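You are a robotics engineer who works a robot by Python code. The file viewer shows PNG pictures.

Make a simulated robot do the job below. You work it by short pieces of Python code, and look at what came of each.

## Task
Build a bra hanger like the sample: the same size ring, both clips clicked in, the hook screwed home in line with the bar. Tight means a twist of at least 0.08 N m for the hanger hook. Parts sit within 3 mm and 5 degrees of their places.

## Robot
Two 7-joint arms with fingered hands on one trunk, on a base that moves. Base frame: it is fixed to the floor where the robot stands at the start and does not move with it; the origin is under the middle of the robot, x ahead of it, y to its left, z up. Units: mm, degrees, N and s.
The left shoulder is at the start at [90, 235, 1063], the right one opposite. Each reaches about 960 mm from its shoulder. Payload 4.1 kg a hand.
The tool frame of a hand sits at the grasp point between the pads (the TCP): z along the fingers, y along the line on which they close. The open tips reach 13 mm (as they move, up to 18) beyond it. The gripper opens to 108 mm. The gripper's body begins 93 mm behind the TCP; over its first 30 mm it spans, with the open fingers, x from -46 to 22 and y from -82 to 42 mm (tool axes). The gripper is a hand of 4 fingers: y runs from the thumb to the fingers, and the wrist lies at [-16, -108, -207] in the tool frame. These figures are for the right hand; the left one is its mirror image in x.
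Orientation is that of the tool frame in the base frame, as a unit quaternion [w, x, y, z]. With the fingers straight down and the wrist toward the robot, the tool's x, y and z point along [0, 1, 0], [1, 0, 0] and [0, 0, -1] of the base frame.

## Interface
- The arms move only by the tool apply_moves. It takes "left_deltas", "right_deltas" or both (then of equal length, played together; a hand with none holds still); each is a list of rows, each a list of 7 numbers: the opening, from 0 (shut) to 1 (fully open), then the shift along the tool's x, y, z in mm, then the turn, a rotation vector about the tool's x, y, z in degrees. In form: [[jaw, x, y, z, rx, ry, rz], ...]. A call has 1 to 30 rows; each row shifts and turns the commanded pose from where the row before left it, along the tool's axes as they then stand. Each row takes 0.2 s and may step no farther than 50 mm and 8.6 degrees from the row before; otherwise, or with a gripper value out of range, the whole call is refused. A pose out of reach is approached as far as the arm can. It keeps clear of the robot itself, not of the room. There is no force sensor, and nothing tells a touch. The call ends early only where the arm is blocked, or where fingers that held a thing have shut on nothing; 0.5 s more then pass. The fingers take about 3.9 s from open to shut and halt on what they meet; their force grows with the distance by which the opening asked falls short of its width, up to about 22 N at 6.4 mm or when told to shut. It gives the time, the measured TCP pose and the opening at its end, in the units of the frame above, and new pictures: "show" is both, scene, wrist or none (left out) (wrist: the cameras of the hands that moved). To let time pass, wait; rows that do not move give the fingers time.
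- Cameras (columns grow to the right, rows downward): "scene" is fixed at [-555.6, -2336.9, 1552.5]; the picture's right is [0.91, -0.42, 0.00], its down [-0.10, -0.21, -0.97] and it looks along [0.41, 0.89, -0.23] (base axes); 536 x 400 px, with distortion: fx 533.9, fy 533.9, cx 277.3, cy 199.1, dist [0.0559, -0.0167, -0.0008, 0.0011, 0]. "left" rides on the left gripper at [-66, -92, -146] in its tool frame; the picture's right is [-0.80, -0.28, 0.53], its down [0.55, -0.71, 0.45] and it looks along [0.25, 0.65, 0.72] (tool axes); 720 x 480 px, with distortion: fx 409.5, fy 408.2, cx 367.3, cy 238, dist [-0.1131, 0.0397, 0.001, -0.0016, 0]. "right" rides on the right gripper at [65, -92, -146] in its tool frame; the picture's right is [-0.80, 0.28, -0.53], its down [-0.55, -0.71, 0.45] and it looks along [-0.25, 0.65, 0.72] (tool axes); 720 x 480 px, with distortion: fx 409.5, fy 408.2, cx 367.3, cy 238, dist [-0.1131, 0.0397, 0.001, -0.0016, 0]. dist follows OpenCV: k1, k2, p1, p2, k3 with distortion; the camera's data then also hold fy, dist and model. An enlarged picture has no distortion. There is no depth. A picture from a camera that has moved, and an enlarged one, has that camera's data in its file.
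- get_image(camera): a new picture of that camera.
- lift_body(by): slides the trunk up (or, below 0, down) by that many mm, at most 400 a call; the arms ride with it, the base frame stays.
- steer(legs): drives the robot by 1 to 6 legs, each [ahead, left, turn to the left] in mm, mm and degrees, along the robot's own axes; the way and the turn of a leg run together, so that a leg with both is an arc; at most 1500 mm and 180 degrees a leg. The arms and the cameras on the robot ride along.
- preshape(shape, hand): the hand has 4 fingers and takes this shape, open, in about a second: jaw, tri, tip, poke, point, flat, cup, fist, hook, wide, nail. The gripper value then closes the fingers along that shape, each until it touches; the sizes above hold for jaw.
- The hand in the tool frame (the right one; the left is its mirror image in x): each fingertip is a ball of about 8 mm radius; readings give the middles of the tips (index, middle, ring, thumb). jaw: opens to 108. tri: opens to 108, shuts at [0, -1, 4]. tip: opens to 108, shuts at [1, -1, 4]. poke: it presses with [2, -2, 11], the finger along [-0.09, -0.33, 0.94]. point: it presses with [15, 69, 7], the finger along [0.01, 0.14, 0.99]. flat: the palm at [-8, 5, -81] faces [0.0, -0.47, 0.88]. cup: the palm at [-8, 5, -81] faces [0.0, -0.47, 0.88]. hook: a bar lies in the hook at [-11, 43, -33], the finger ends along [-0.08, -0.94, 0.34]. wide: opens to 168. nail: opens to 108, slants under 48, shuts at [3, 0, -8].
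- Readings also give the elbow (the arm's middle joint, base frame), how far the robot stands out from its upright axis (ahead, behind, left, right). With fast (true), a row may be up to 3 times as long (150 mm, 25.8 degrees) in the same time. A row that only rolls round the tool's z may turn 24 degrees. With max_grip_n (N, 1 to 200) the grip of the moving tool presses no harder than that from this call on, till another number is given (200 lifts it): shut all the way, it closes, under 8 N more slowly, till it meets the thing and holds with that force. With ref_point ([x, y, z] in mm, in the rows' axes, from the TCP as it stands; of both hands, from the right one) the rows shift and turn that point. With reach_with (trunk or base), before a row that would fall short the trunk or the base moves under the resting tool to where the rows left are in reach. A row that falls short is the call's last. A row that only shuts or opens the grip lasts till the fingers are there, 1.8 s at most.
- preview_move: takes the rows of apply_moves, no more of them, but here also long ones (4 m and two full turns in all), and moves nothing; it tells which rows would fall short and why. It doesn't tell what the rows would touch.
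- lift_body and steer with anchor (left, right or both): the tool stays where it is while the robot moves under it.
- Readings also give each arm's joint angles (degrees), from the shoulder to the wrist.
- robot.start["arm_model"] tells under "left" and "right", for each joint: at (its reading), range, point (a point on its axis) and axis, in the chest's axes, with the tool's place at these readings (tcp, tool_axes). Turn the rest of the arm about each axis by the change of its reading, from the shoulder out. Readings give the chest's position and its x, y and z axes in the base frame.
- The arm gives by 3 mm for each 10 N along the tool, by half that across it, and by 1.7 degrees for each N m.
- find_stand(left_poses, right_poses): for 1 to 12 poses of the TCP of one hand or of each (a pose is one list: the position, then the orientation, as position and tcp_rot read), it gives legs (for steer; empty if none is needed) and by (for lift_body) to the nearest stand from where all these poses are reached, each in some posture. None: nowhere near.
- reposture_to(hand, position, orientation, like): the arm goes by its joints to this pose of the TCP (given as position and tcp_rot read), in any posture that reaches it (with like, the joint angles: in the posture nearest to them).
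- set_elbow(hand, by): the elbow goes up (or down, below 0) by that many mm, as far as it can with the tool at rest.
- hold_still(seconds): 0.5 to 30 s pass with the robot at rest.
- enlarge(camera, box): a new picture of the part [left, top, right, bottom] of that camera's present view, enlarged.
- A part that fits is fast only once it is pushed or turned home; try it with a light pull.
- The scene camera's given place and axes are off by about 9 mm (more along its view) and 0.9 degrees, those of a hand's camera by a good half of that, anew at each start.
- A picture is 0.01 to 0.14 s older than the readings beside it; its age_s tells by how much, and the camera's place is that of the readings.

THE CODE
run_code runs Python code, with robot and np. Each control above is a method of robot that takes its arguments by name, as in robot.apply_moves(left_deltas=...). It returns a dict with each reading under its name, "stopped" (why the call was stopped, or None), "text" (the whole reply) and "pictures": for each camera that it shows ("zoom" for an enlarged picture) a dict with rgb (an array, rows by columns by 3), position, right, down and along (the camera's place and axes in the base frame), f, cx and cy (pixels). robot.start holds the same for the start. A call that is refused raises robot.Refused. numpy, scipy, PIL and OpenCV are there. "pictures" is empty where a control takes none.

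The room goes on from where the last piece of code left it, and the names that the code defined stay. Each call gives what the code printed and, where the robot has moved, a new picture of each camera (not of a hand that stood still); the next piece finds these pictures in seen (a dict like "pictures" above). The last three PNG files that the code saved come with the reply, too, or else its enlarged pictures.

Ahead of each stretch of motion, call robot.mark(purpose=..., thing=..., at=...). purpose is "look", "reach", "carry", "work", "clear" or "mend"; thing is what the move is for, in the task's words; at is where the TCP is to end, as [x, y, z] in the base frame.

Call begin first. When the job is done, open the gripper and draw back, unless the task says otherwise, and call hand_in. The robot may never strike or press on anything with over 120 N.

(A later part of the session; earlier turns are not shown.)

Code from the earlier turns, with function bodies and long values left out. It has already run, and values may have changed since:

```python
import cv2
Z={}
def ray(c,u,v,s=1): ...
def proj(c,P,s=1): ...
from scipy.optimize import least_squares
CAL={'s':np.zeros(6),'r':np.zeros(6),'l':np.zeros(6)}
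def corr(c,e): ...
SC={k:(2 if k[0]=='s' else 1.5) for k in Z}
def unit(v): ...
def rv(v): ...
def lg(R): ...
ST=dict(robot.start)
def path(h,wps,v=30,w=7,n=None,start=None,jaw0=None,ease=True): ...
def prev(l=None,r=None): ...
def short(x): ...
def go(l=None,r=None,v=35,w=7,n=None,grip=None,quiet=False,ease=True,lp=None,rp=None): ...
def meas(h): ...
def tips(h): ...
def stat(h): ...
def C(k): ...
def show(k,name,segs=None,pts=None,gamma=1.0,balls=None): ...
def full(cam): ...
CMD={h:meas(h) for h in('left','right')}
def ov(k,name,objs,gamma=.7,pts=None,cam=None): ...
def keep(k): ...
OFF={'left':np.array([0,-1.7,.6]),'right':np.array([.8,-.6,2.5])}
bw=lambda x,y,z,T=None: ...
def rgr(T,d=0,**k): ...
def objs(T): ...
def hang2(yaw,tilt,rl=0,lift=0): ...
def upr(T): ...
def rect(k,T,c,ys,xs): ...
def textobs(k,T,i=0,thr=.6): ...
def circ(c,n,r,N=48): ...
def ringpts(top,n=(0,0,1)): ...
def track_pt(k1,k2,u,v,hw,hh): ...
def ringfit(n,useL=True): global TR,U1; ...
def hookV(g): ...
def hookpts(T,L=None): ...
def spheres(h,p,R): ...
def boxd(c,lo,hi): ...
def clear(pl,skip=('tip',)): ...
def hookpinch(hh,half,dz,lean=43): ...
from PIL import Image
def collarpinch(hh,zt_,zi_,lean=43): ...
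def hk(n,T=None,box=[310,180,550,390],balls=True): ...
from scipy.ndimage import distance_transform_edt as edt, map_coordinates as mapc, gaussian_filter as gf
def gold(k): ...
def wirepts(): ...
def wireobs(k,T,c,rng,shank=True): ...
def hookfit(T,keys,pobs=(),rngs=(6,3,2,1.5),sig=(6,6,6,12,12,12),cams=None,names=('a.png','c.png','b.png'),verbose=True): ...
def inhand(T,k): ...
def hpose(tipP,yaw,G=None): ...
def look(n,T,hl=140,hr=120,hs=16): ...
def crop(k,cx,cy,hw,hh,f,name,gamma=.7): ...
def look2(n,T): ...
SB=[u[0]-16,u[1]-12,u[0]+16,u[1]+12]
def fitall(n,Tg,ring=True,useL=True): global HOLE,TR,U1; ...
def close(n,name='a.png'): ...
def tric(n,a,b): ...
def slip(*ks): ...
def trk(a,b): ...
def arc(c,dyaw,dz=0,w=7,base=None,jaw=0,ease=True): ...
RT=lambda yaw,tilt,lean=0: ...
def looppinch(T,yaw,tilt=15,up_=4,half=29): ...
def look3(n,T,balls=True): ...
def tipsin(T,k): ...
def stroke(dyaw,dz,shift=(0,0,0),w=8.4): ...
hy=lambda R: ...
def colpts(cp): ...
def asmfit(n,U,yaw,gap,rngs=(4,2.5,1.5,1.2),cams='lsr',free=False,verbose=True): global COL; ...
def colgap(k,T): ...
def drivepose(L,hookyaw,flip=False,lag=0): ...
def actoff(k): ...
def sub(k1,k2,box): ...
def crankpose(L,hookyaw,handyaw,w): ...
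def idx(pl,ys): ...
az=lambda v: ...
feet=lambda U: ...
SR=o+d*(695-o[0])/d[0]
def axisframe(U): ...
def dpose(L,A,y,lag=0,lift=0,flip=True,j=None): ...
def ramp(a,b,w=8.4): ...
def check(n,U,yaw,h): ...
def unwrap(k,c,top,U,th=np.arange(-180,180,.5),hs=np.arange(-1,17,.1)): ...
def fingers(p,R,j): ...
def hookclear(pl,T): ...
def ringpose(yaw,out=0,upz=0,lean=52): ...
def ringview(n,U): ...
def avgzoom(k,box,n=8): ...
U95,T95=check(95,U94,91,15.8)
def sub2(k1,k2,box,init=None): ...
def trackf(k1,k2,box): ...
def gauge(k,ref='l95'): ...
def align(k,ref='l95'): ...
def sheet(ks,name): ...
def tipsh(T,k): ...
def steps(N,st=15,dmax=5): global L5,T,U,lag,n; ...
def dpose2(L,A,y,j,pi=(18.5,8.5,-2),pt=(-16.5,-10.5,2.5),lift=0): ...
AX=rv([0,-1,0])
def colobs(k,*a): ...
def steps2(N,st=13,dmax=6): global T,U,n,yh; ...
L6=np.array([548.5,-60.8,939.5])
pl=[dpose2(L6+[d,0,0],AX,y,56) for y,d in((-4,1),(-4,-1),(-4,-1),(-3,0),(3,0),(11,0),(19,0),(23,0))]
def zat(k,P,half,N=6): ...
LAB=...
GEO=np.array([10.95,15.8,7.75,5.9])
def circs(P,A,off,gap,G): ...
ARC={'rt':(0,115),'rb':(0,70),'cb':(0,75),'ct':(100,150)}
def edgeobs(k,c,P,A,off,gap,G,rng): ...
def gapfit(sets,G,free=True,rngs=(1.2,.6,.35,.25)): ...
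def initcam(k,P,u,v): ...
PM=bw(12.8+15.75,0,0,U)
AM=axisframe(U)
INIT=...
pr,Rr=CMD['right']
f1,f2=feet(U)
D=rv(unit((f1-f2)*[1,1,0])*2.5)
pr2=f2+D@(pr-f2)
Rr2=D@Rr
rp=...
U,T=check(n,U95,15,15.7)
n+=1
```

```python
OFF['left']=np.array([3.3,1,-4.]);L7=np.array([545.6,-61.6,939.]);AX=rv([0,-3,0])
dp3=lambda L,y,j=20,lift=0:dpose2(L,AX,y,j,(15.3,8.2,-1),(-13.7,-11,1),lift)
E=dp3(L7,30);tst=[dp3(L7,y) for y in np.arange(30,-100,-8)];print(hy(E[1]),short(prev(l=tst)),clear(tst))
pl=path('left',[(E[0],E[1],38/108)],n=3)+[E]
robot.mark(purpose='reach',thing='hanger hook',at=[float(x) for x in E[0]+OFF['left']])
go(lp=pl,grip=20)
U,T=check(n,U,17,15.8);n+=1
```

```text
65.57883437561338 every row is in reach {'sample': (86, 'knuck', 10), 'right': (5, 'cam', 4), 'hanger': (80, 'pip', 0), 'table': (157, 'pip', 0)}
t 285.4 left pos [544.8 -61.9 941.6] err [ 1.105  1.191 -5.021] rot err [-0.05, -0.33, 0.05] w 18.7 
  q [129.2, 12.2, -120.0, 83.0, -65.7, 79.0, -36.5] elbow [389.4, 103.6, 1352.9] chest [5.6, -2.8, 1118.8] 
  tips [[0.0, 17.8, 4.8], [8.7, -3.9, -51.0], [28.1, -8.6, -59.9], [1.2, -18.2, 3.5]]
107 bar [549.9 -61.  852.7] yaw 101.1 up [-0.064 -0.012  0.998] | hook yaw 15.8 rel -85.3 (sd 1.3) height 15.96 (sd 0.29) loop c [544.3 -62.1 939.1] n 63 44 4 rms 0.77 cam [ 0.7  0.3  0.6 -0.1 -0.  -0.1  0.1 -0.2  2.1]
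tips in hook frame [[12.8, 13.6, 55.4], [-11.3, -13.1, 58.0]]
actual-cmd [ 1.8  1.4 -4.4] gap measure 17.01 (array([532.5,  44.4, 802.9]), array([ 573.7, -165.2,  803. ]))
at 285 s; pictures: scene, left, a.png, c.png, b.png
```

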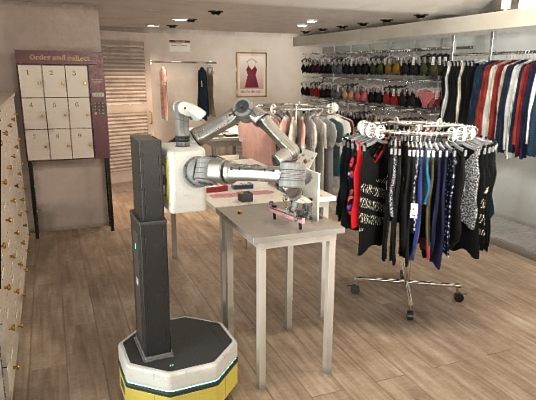

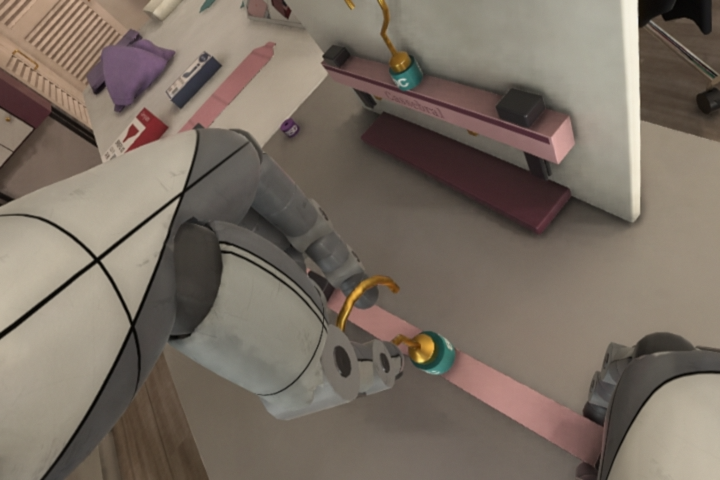

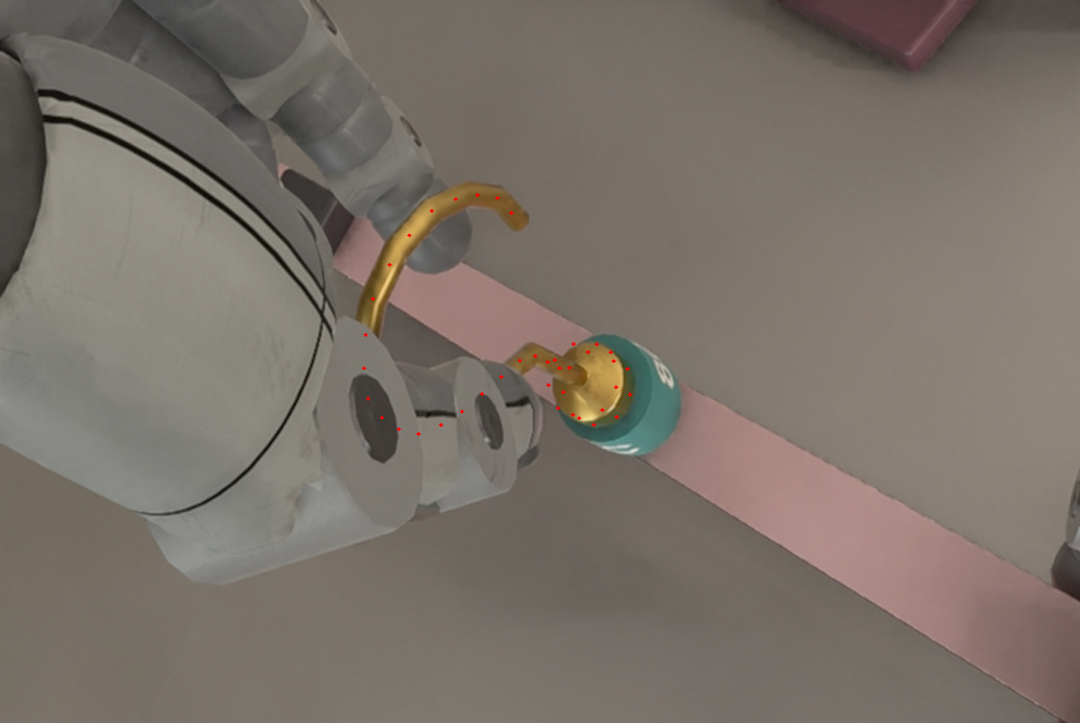

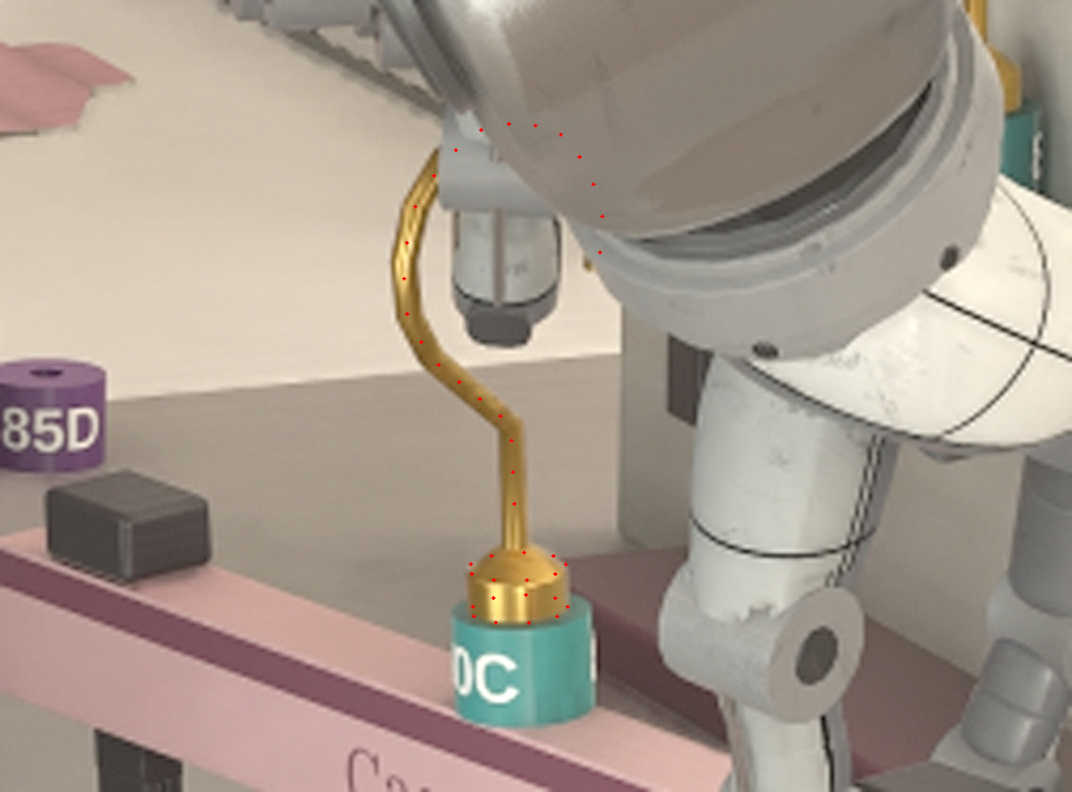

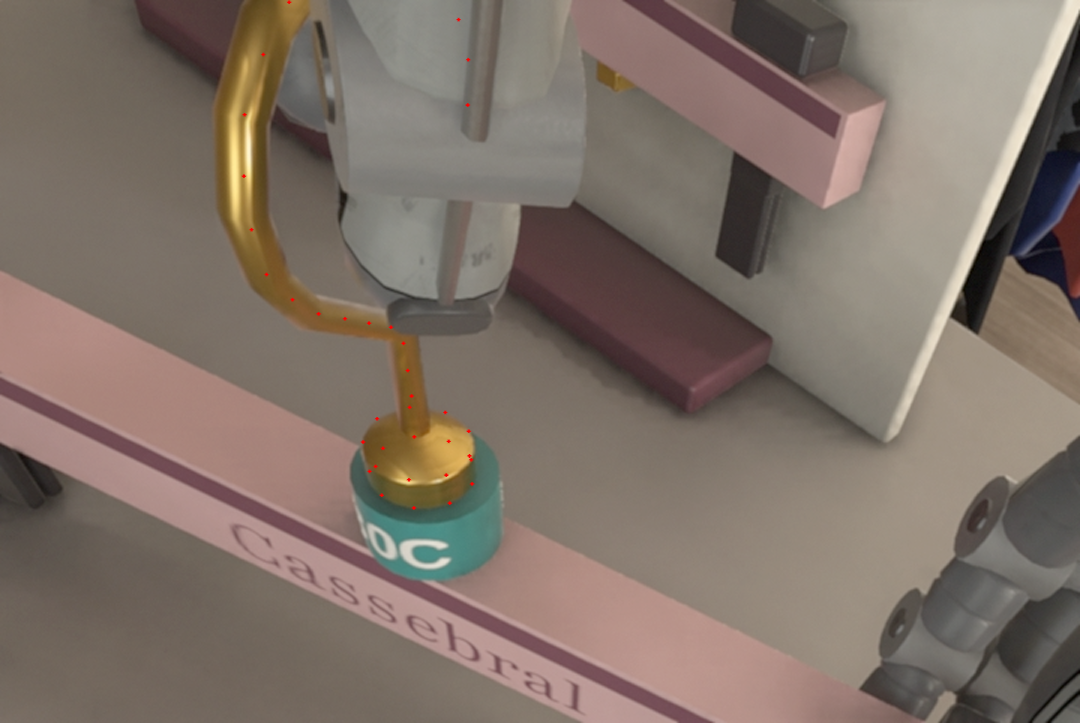

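```python
dp3=lambda L,y,j=20,lift=0:dpose2(L,AX,y,j,(15.3,8.2,-1.6),(-13.7,-11,2.0),lift)
Rs=spheres('right',*meas('right'))
for y in(14,6,-2,-10,-18):
    c=[s for s in spheres('left',*dp3(L7,y)[:2]) if s[0]=='cam'][0];print(y,np.round(c[1]),min((round(np.linalg.norm(c[1]-c2)-r2-c[2]),n2,np.round(c2).tolist()) for n2,c2,r2 in Rs))
OFF['left']=np.array([2.3,1.4,-4.5]);L7=np.array([545.2,-61.8,939.]);yh=30
def step3(ys):
    global yh,U,T,n
    yh=ys[-1];x=go(lp=[dp3(L7,l) for l in ys],quiet=True)
    U,T=check(n,U,az(T[1][:,0])-2,15.7);d=(az(T[1][:,0])-yh+180)%360-180;th=trackf('l107','l%d'%n,(458,380,530,485))[0]
    print('>> y',yh,'hook behind by %.1f'%d,'thumb px',np.round(th,1),'yaw err %.2f'%lg(meas('left')[1]@CMD['left'][1].T)[2]);n+=1;return d
robot.mark(purpose='work',thing='hanger hook',at=[float(x) for x in dp3(L7,-85)[0]+OFF['left']])
step3([26,18,10])
```

```text
14 [ 529. -176. 1106.] (22, 'wrist', [469.0, -246.0, 1047.0])
6 [ 514. -174. 1106.] (15, 'wrist', [469.0, -246.0, 1047.0])
-2 [ 498. -170. 1105.] (12, 'wrist', [469.0, -246.0, 1047.0])
-10 [ 484. -164. 1104.] (13, 'wrist', [469.0, -246.0, 1047.0])
-18 [ 470. -156. 1103.] (19, 'wrist', [469.0, -246.0, 1047.0])
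108 bar [550.7 -61.5 852.7] yaw 100.3 up [-0.058 -0.008  0.998] | hook yaw 14.8 rel -85.5 (sd 1.2) height 15.94 (sd 0.32) loop c [545.7 -62.2 939.1] n 50 44 4 rms 0.68 cam [ 0.3  1.2  2.  -0.  -0.  -0.3 -0.1 -0.5  1.9]
tips in hook frame [[14.1, 7.3, 57.2], [-18.0, -10.4, 61.6]]
actual-cmd [ 0.7  0.1 -2.8] gap measure 16.85 (array([534.4,  43.9, 802.7]), array([ 572.8, -166.2,  803.2]))
>> y 10 hook behind by 4.8 thumb px [-0.2  0.7] yaw err -0.21
at 287 s; pictures: scene, left, a.png, c.png, b.png
```

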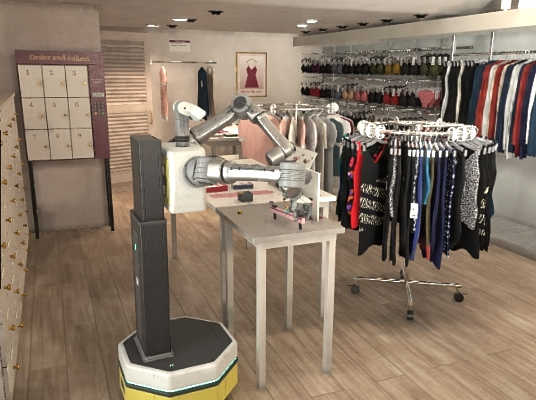

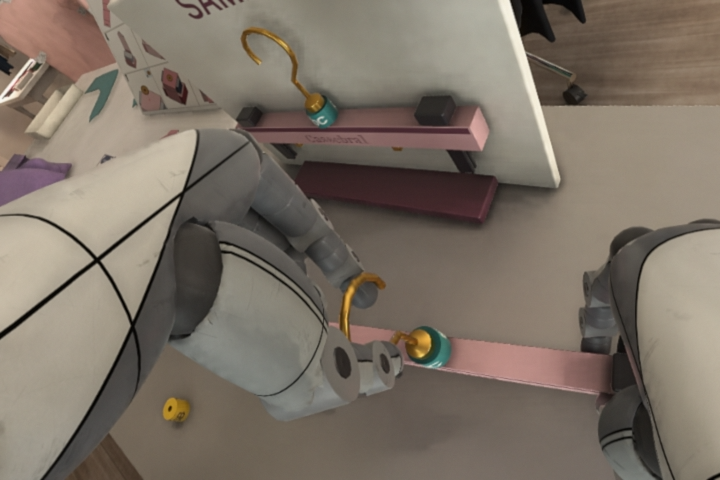

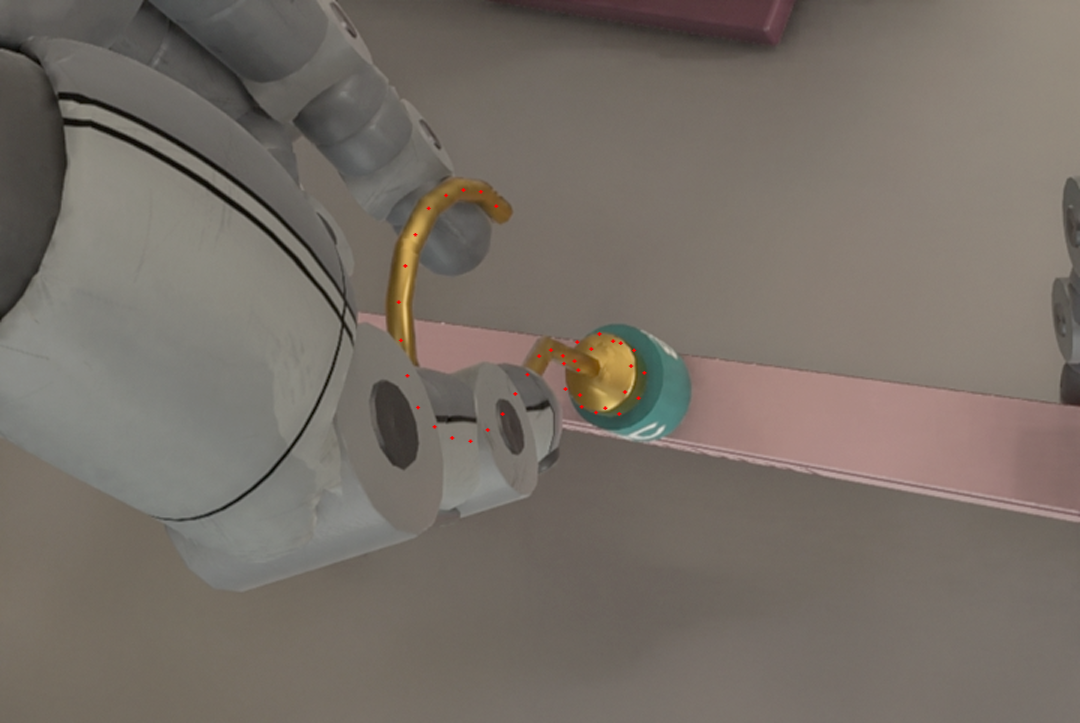

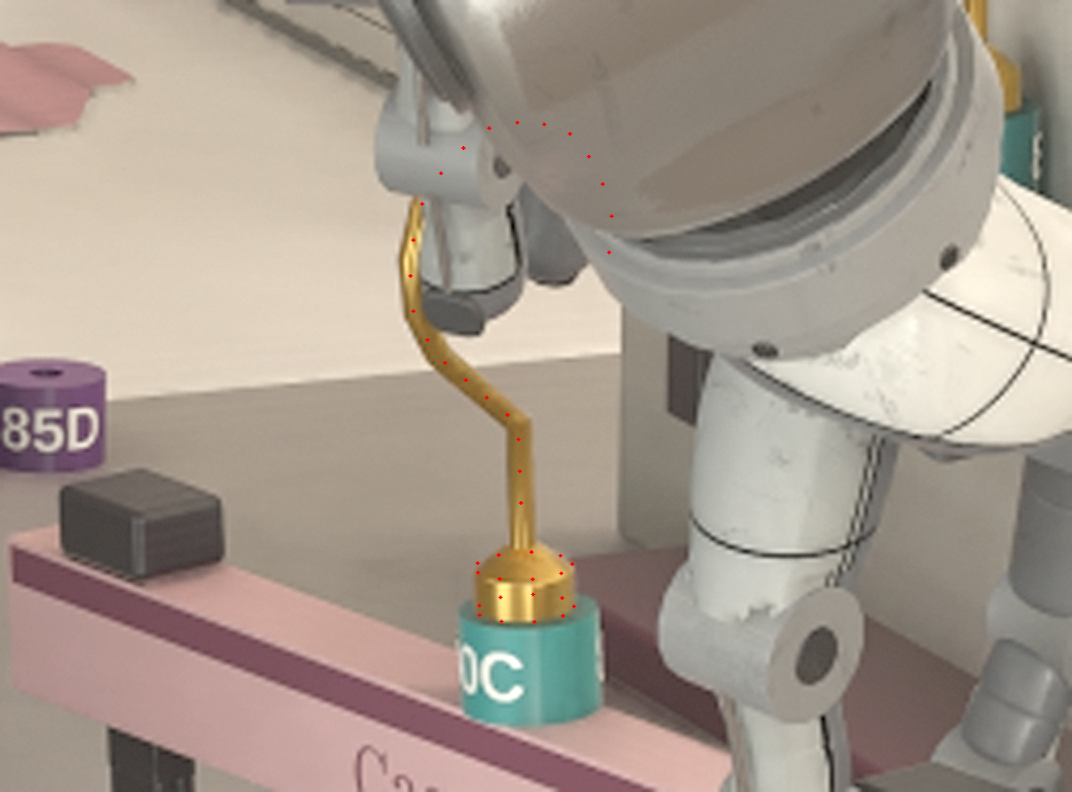

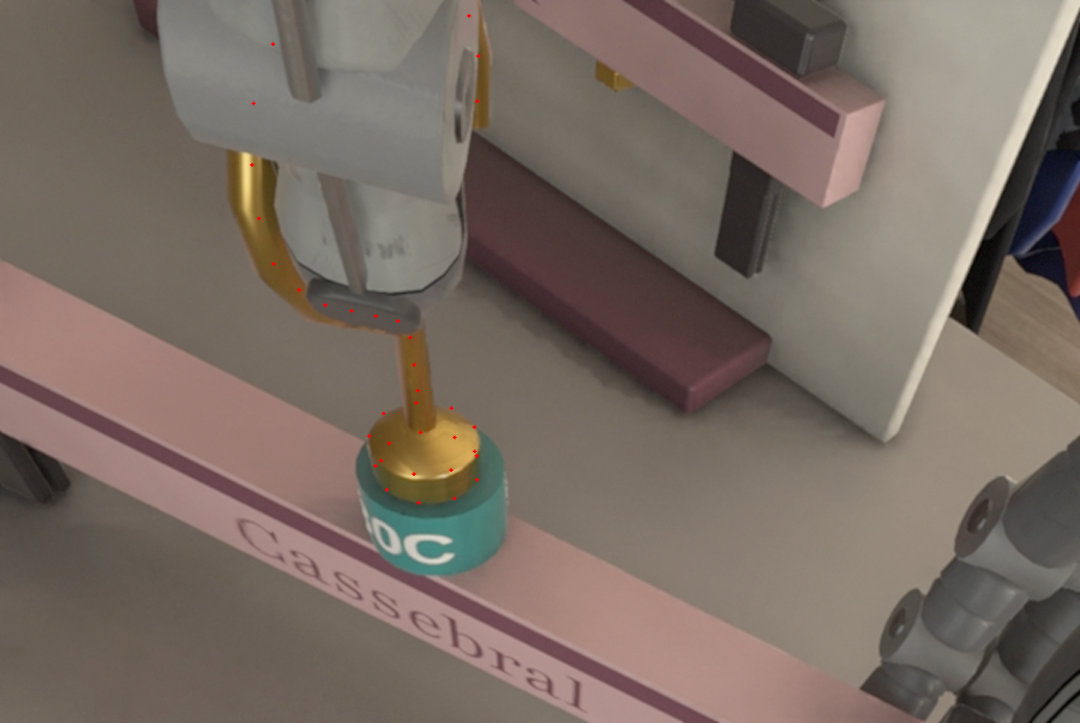

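```python
L7=L7+[2.2,.6,-.7];step3([6.5,3])
```

```text
109 bar [554.4 -60.4 852.7] yaw 98.3 up [-0.056 -0.005  0.998] | hook yaw 10.4 rel -87.9 (sd 1.0) height 15.85 (sd 0.31) loop c [549.6 -60.8 939. ] n 45 43 4 rms 0.67 cam [ 0.7  0.   1.7 -0.1 -0.  -0.1 -0.3 -0.1 -0. ]
tips in hook frame [[12.9, 3.6, 56.0], [-15.0, -10.2, 60.2]]
actual-cmd [ 1.8 -0.6 -4.1] gap measure 17.07 (array([541.7,  45.5, 802.6]), array([ 572.7, -165.8,  803.4]))
>> y 3 hook behind by 7.4 thumb px [ -3.9 -15.8] yaw err -0.15
at 287 s; pictures: scene, left, a.png, c.png, b.png
```

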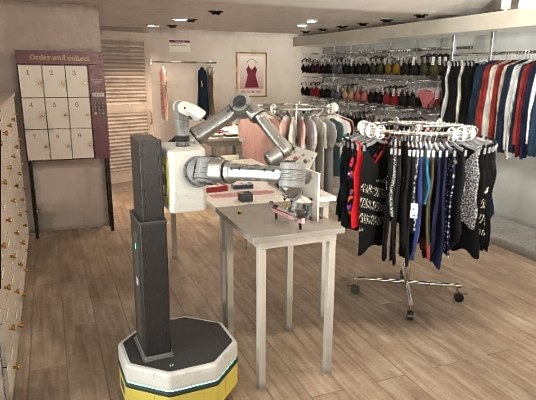

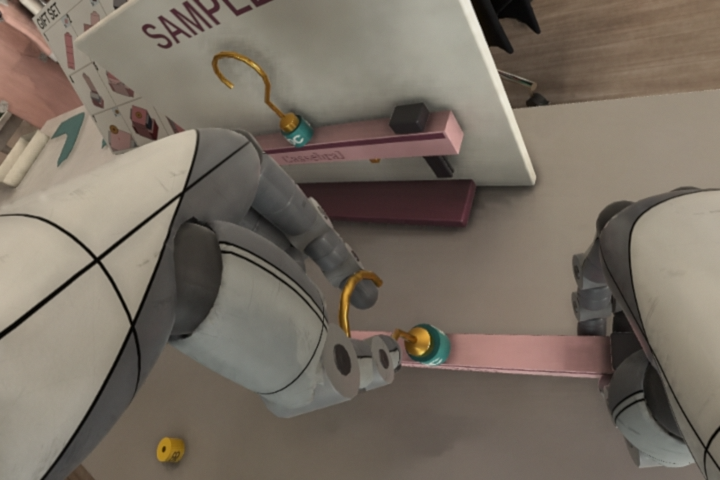

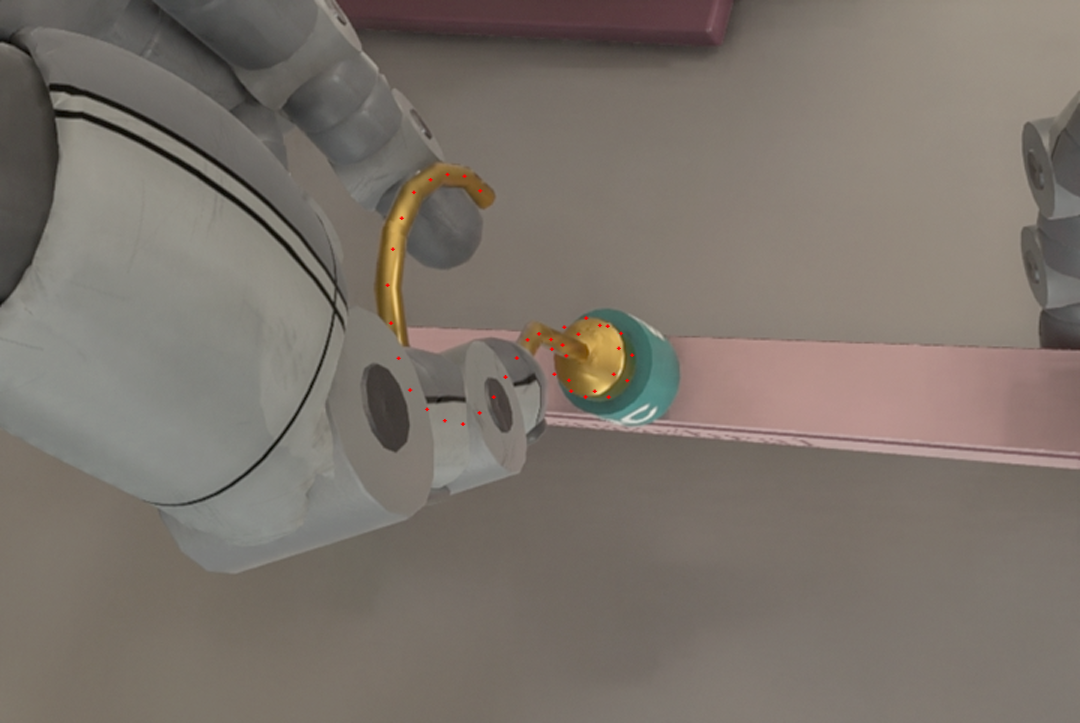

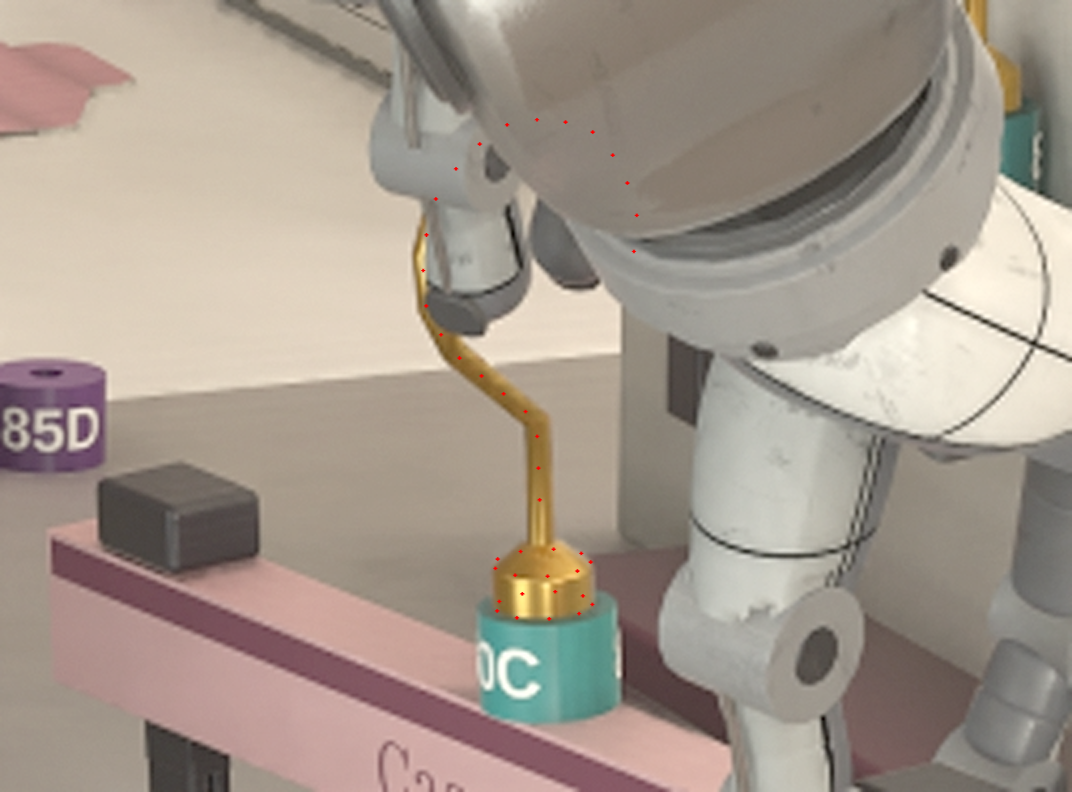

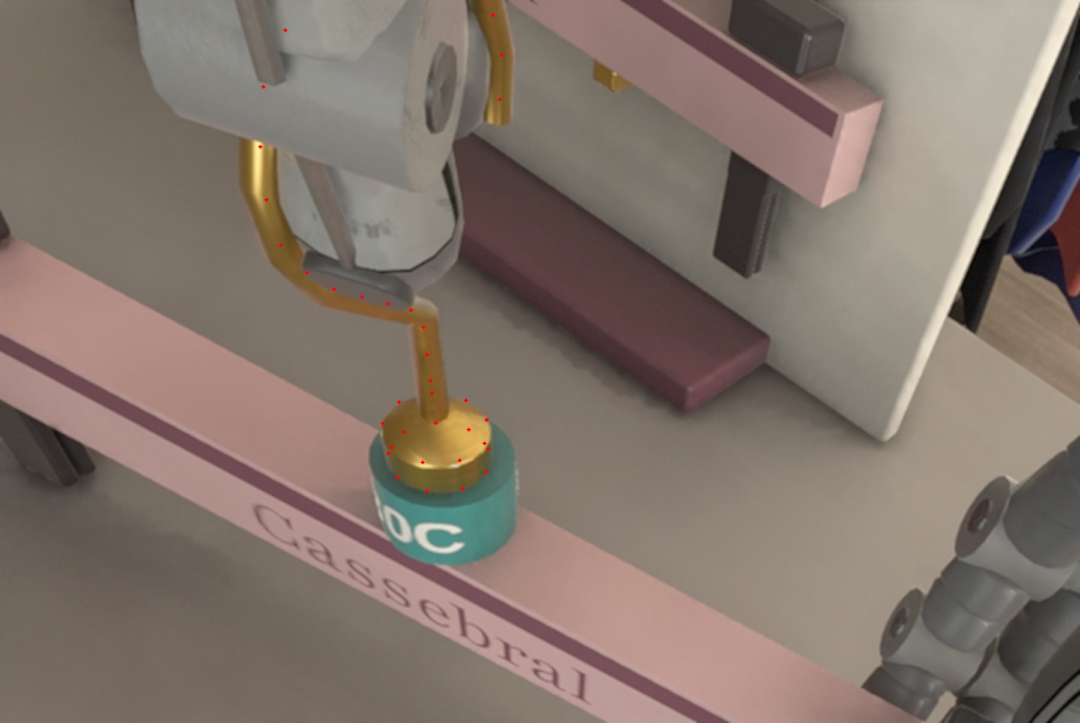

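```python
L7=L7+[.8,.6,0];step3([-.5,-4]);stat('left');stat('right')
```

```text
110 bar [555.4 -60.6 852.7] yaw 97.4 up [-0.06  -0.005  0.998] | hook yaw 4.6 rel -92.8 (sd 0.9) height 16.04 (sd 0.28) loop c [550.2 -61.  939.2] n 59 44 5 rms 0.71 cam [ 0.1  2.8 -0.   0.1 -0.  -0.1 -0.8 -0.9  0.6]
tips in hook frame [[9.5, 8.0, 54.3], [-14.9, -4.5, 58.2]]
actual-cmd [-0.1  3.2 -5.9] gap measure 16.96 (array([544.6,  45.6, 802.7]), array([ 572. , -166.3,  803.3]))
>> y -4 hook behind by 8.6 thumb px [ -8.2 -37.8] yaw err 0.03
t 288.3 left pos [546.7 -62.8 940.7] err [-0.185  0.417 -5.879] rot err [0.13, -0.11, 0.03] w 15.3 
  q [130.1, 18.9, -117.6, 94.5, -82.0, 64.5, -55.0] elbow [388.3, 144.0, 1374.0] chest [4.9, -1.1, 1119.0] 
  tips [[0.2, 14.7, 4.1], [9.2, -3.8, -56.7], [27.3, -6.6, -66.1], [0.2, -12.9, 2.2]]
t 288.3 right pos [ 567.5 -155.6  854.7] err [-1.706 -0.687  3.05 ] rot err [0.24, 0.33, -0.32] w 14.3 
  q [72.4, 70.7, -78.0, 116.5, -121.7, 44.5, -110.9] elbow [332.3, -530.7, 1152.9] chest [4.9, -1.1, 1119.0] 
  tips [[8.1, 12.7, 2.9], [-10.4, 13.6, 4.3], [-27.1, 11.0, 0.0], [0.1, -16.0, 2.5]]
at 288 s; pictures: scene, left, a.png, c.png, b.png
```

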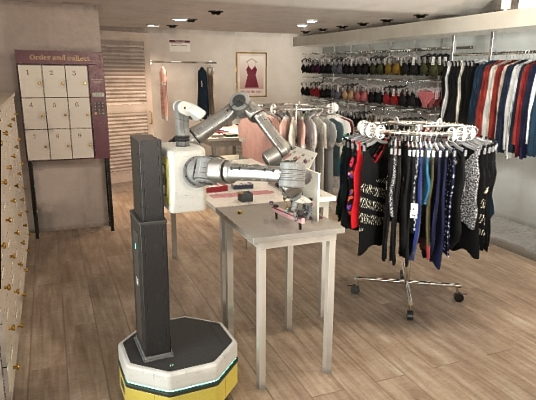

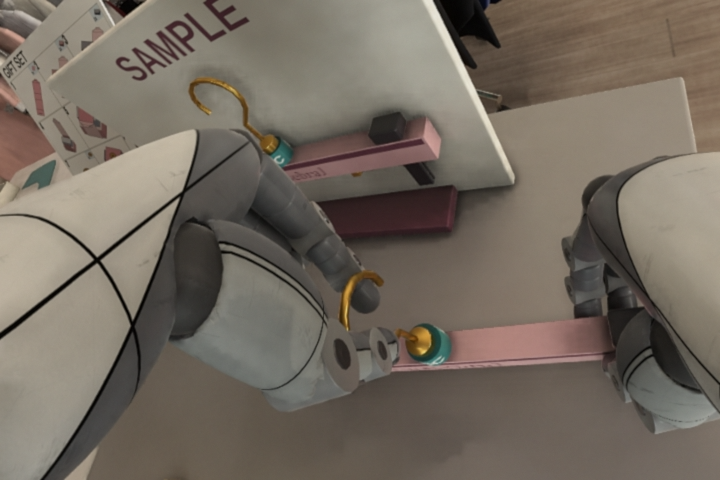

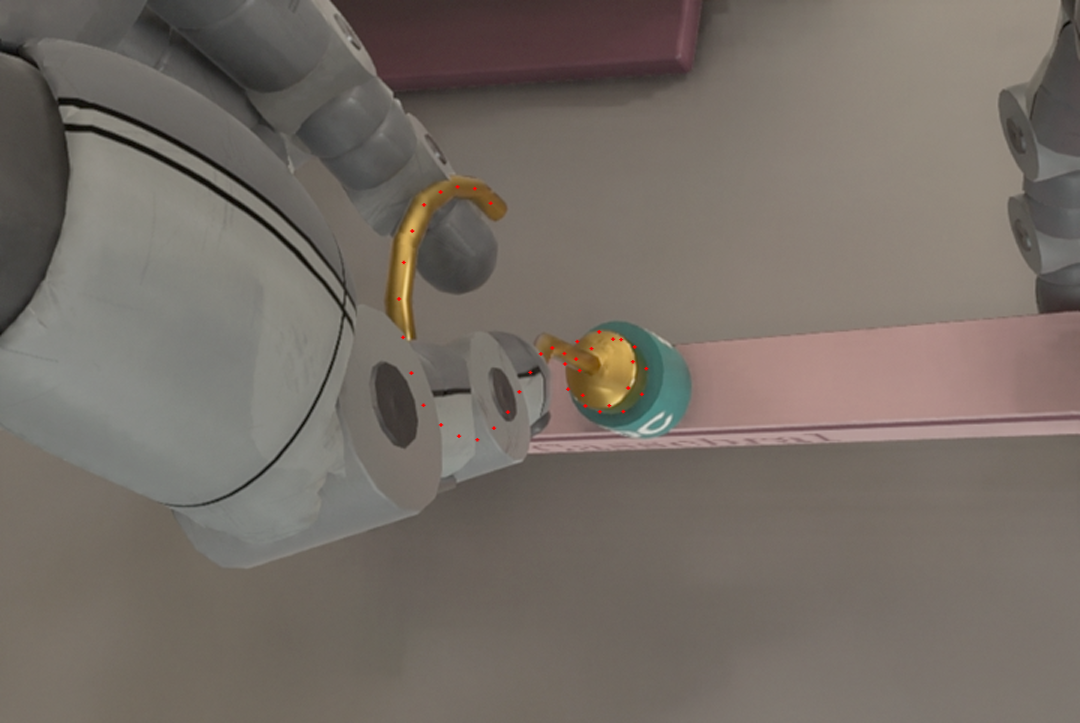

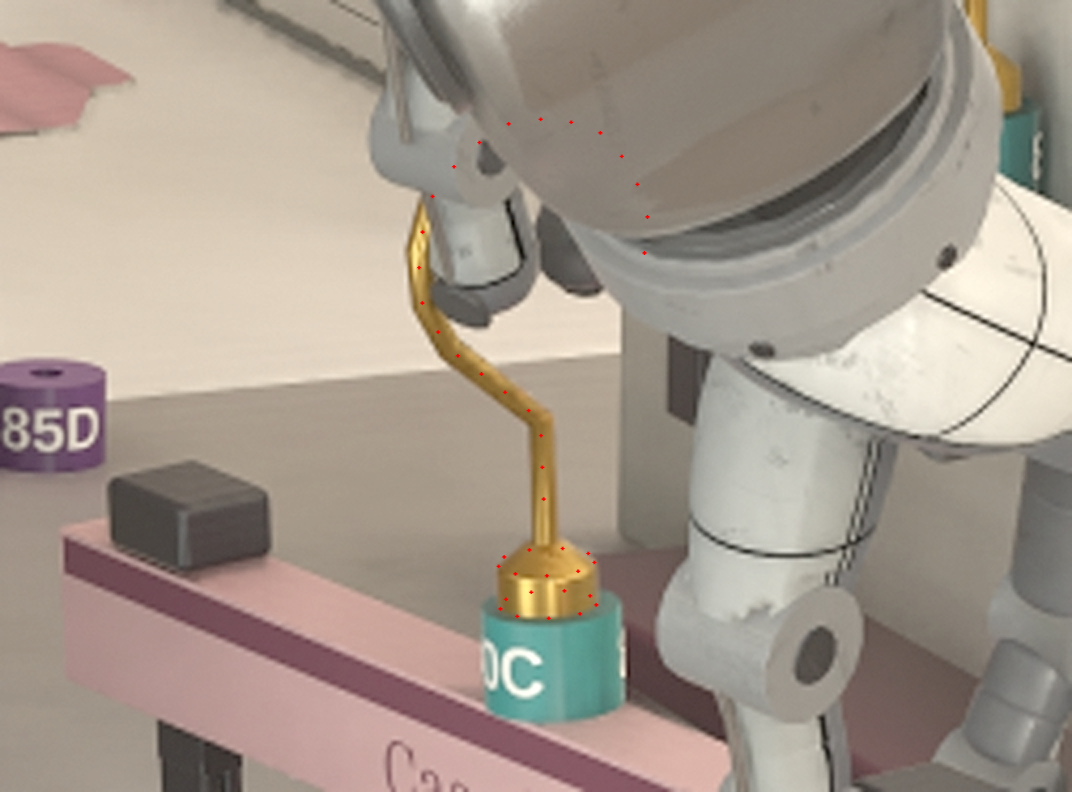

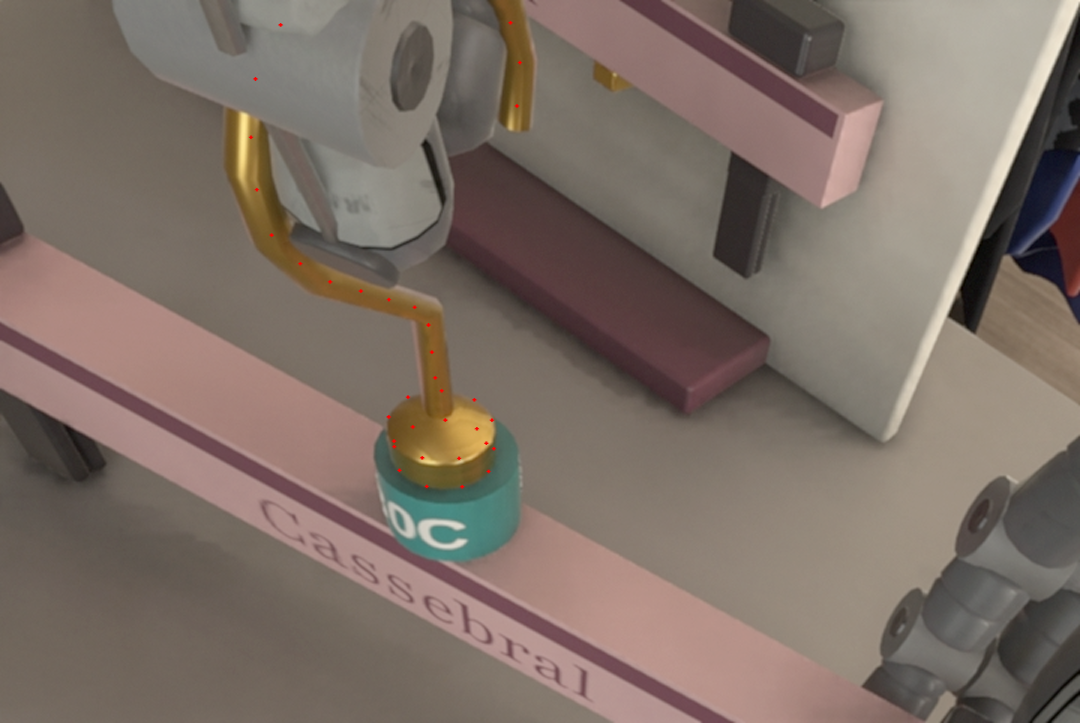

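```python
for it in range(4):
    r0=az(T[1][:,0])-az(U[1][:,1]);d=step3([yh-4,yh-8]);r1=az(T[1][:,0])-az(U[1][:,1]);print('   tips',ST['left_fingertips'][0],ST['left_fingertips'][3],'advance %.1f'%(r0-r1))
    if r0-r1<4.5 or az(U[1][:,1])<95 or ST.get('stopped'): break
```

```text
111 bar [558.3 -60.2 853.1] yaw 95.3 up [-0.082 -0.005  0.997] | hook yaw -2.2 rel -97.5 (sd 0.9) height 16.00 (sd 0.33) loop c [551.2 -60.6 939.4] n 55 44 6 rms 0.84 cam [-0.1  2.3 -0.5  0.1 -0.1 -0.1 -0.7 -0.7  0.5]
tips in hook frame [[9.6, 7.4, 53.3], [-14.9, -6.8, 58.9]]
actual-cmd [-0.4  2.4 -6.3] gap measure 16.92 (array([552.4,  46.4, 803.2]), array([ 572.3, -166.3,  803.8]))
>> y -12 hook behind by 9.8 thumb px [ -9.6 -40.7] yaw err 0.51
   tips [0.7, 16.8, 4.3] [-1.1, -11.8, 1.2] advance 4.7
112 bar [566.6 -59.  853.1] yaw 95.1 up [-0.152 -0.002  0.988] | hook yaw -7.6 rel -102.6 (sd 3.0) height 15.19 (sd 0.86) loop c [553.5 -59.2 937.9] n 56 44 0 rms 0.87 cam [-0.3  1.3  1.5  0.1 -0.1 -0.2 -0.6 -0.2  1.4]
tips in hook frame [[10.4, 3.7, 55.3], [-14.6, -7.2, 62.8]]
actual-cmd [ 0.3  2.3 -4.2] gap measure 16.92 (array([564.7,  47.4, 802.6]), array([ 583.6, -165.3,  805.1]))
>> y -20 hook behind by 12.4 thumb px [-12.3 -52.6] yaw err 0.67
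   tips [-0.7, 18.3, 5.2] [-0.4, -9.7, 2.1] advance 5.2
113 bar [574.4 -61.5 853.2] yaw 93.8 up [-0.208  0.017  0.978] | hook yaw -14.4 rel -108.1 (sd 3.3) height 16.15 (sd 0.90) loop c [556.4 -60.1 938. ] n 53 38 0 rms 1.12 cam [ 0.1  0.7  1.3 -0.1 -0.  -0.3  0.3 -0.2  2.1]
tips in hook frame [[12.5, 5.7, 53.8], [-13.3, -6.4, 63.5]]
actual-cmd [ 3.1  2.8 -4.6] gap measure 16.44 (array([577.7,  44.2, 801.2]), array([ 591.7, -168.9,  807.8]))
>> y -28 hook behind by 13.6 thumb px [-15.  -62.7] yaw err 1.32
   tips [-0.1, 21.3, 5.0] [-0.8, -8.6, 1.4] advance 5.5
at 291 s; pictures: scene, left, a.png, c.png, b.png
```

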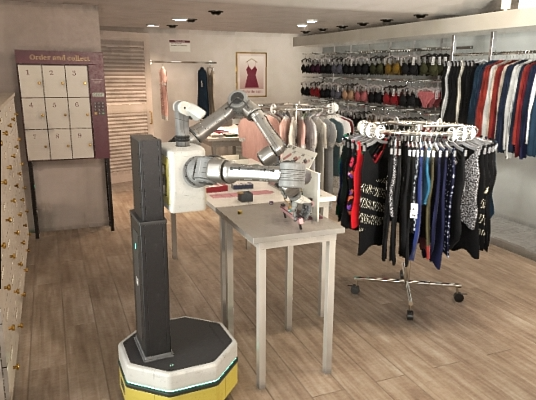

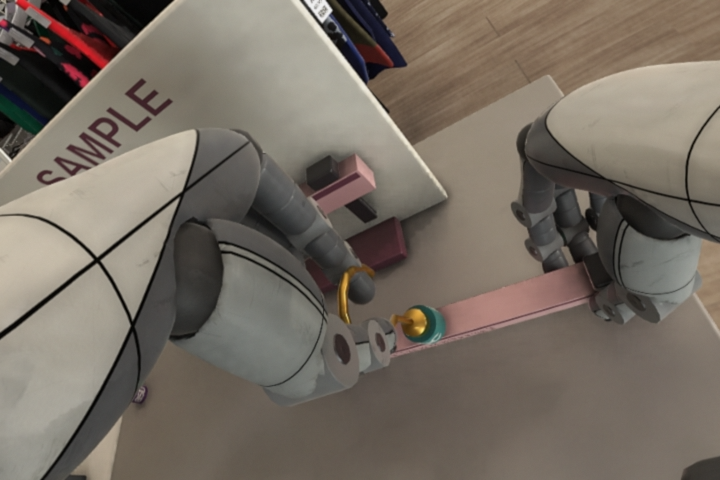

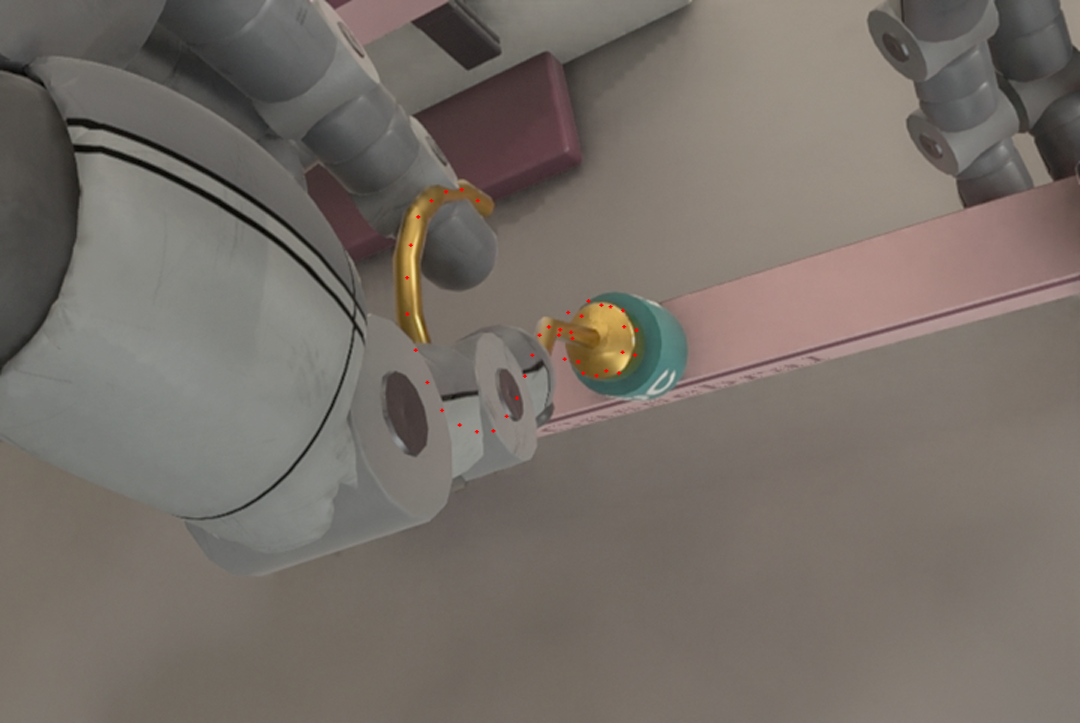

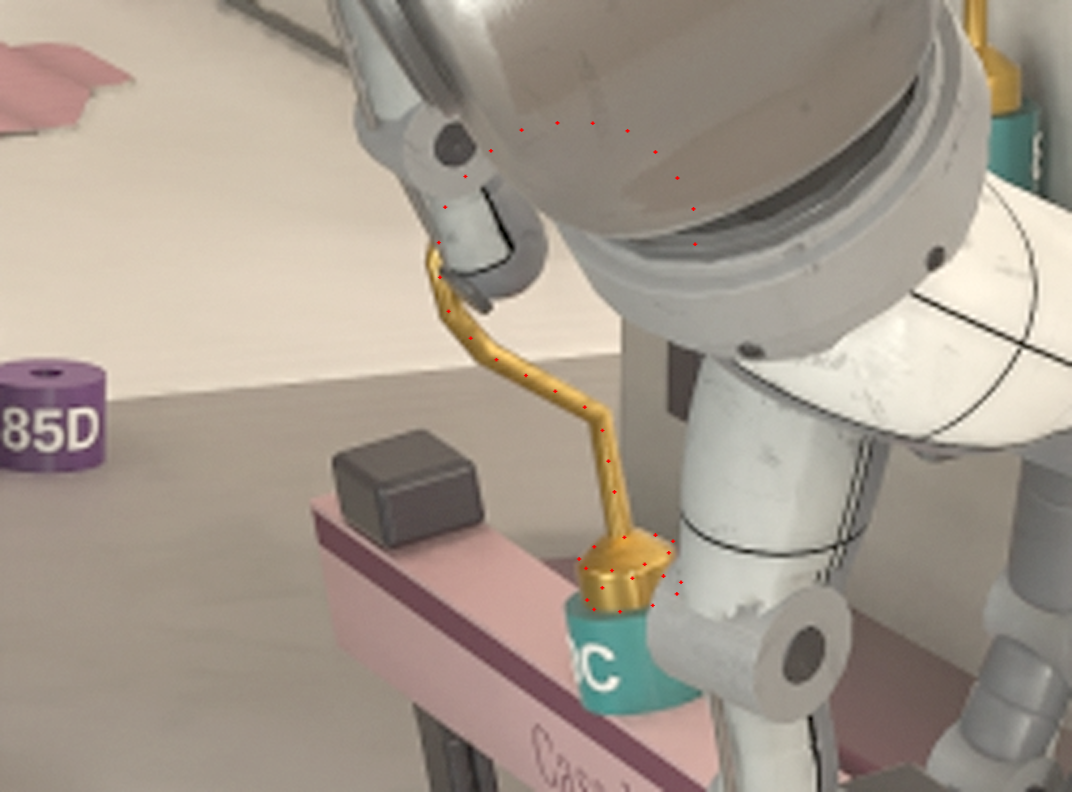

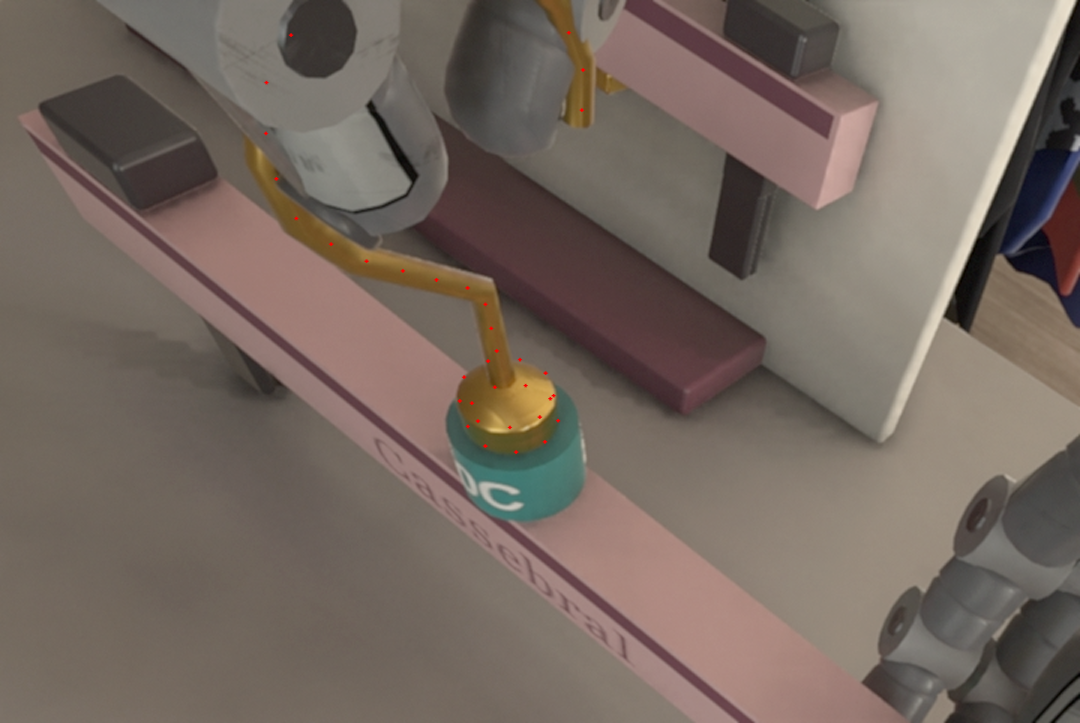

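```python
import inspect
stat('left');stat('right')
print(U,T)
a=robot.get_image(camera='scene')['pictures']['scene']['rgb'];b=robot.get_image(camera='left')['pictures']['left']['rgb'];c=robot.get_image(camera='right')['pictures']['right']['rgb']
Image.fromarray(a).save('a.png');Image.fromarray(b).save('b.png');Image.fromarray(c).save('c.png')
```

```text
t 291.0 left pos [549.3 -61.5 940.7] err [ 3.011  2.093 -5.848] rot err [-0.29, -0.64, 1.32] w 16.9 
  q [129.6, 23.8, -116.4, 101.1, -93.6, 55.0, -67.0] elbow [391.8, 177.3, 1380.8] chest [4.9, -1.0, 1119.0] 
  tips [[-0.1, 21.3, 5.0], [9.0, -4.9, -51.3], [26.8, -7.4, -61.0], [-0.8, -8.6, 1.4]]
t 291.0 right pos [ 567.1 -155.4  855. ] err [-2.106 -0.487  3.35 ] rot err [0.18, 0.14, -0.76] w 13.9 
  q [72.4, 70.7, -77.8, 116.9, -122.4, 45.0, -110.0] elbow [332.3, -530.7, 1152.9] chest [4.9, -1.0, 1119.0] 
  tips [[9.2, 13.1, 3.8], [-10.5, 10.0, 3.3], [-26.4, 6.6, -1.0], [-1.8, -18.8, 3.4]]
(array([574.362, -61.525, 853.16 ]), array([[-0.208, -0.066, -0.976],
       [ 0.017,  0.997, -0.071],
       [ 0.978, -0.031, -0.206]])) (array([568.354, -61.045, 881.48 ]), array([[ 0.948,  0.241, -0.208],
       [-0.243,  0.97 ,  0.017],
       [ 0.205,  0.035,  0.978]]))
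at 291 s; pictures: a.png, b.png, c.png
```

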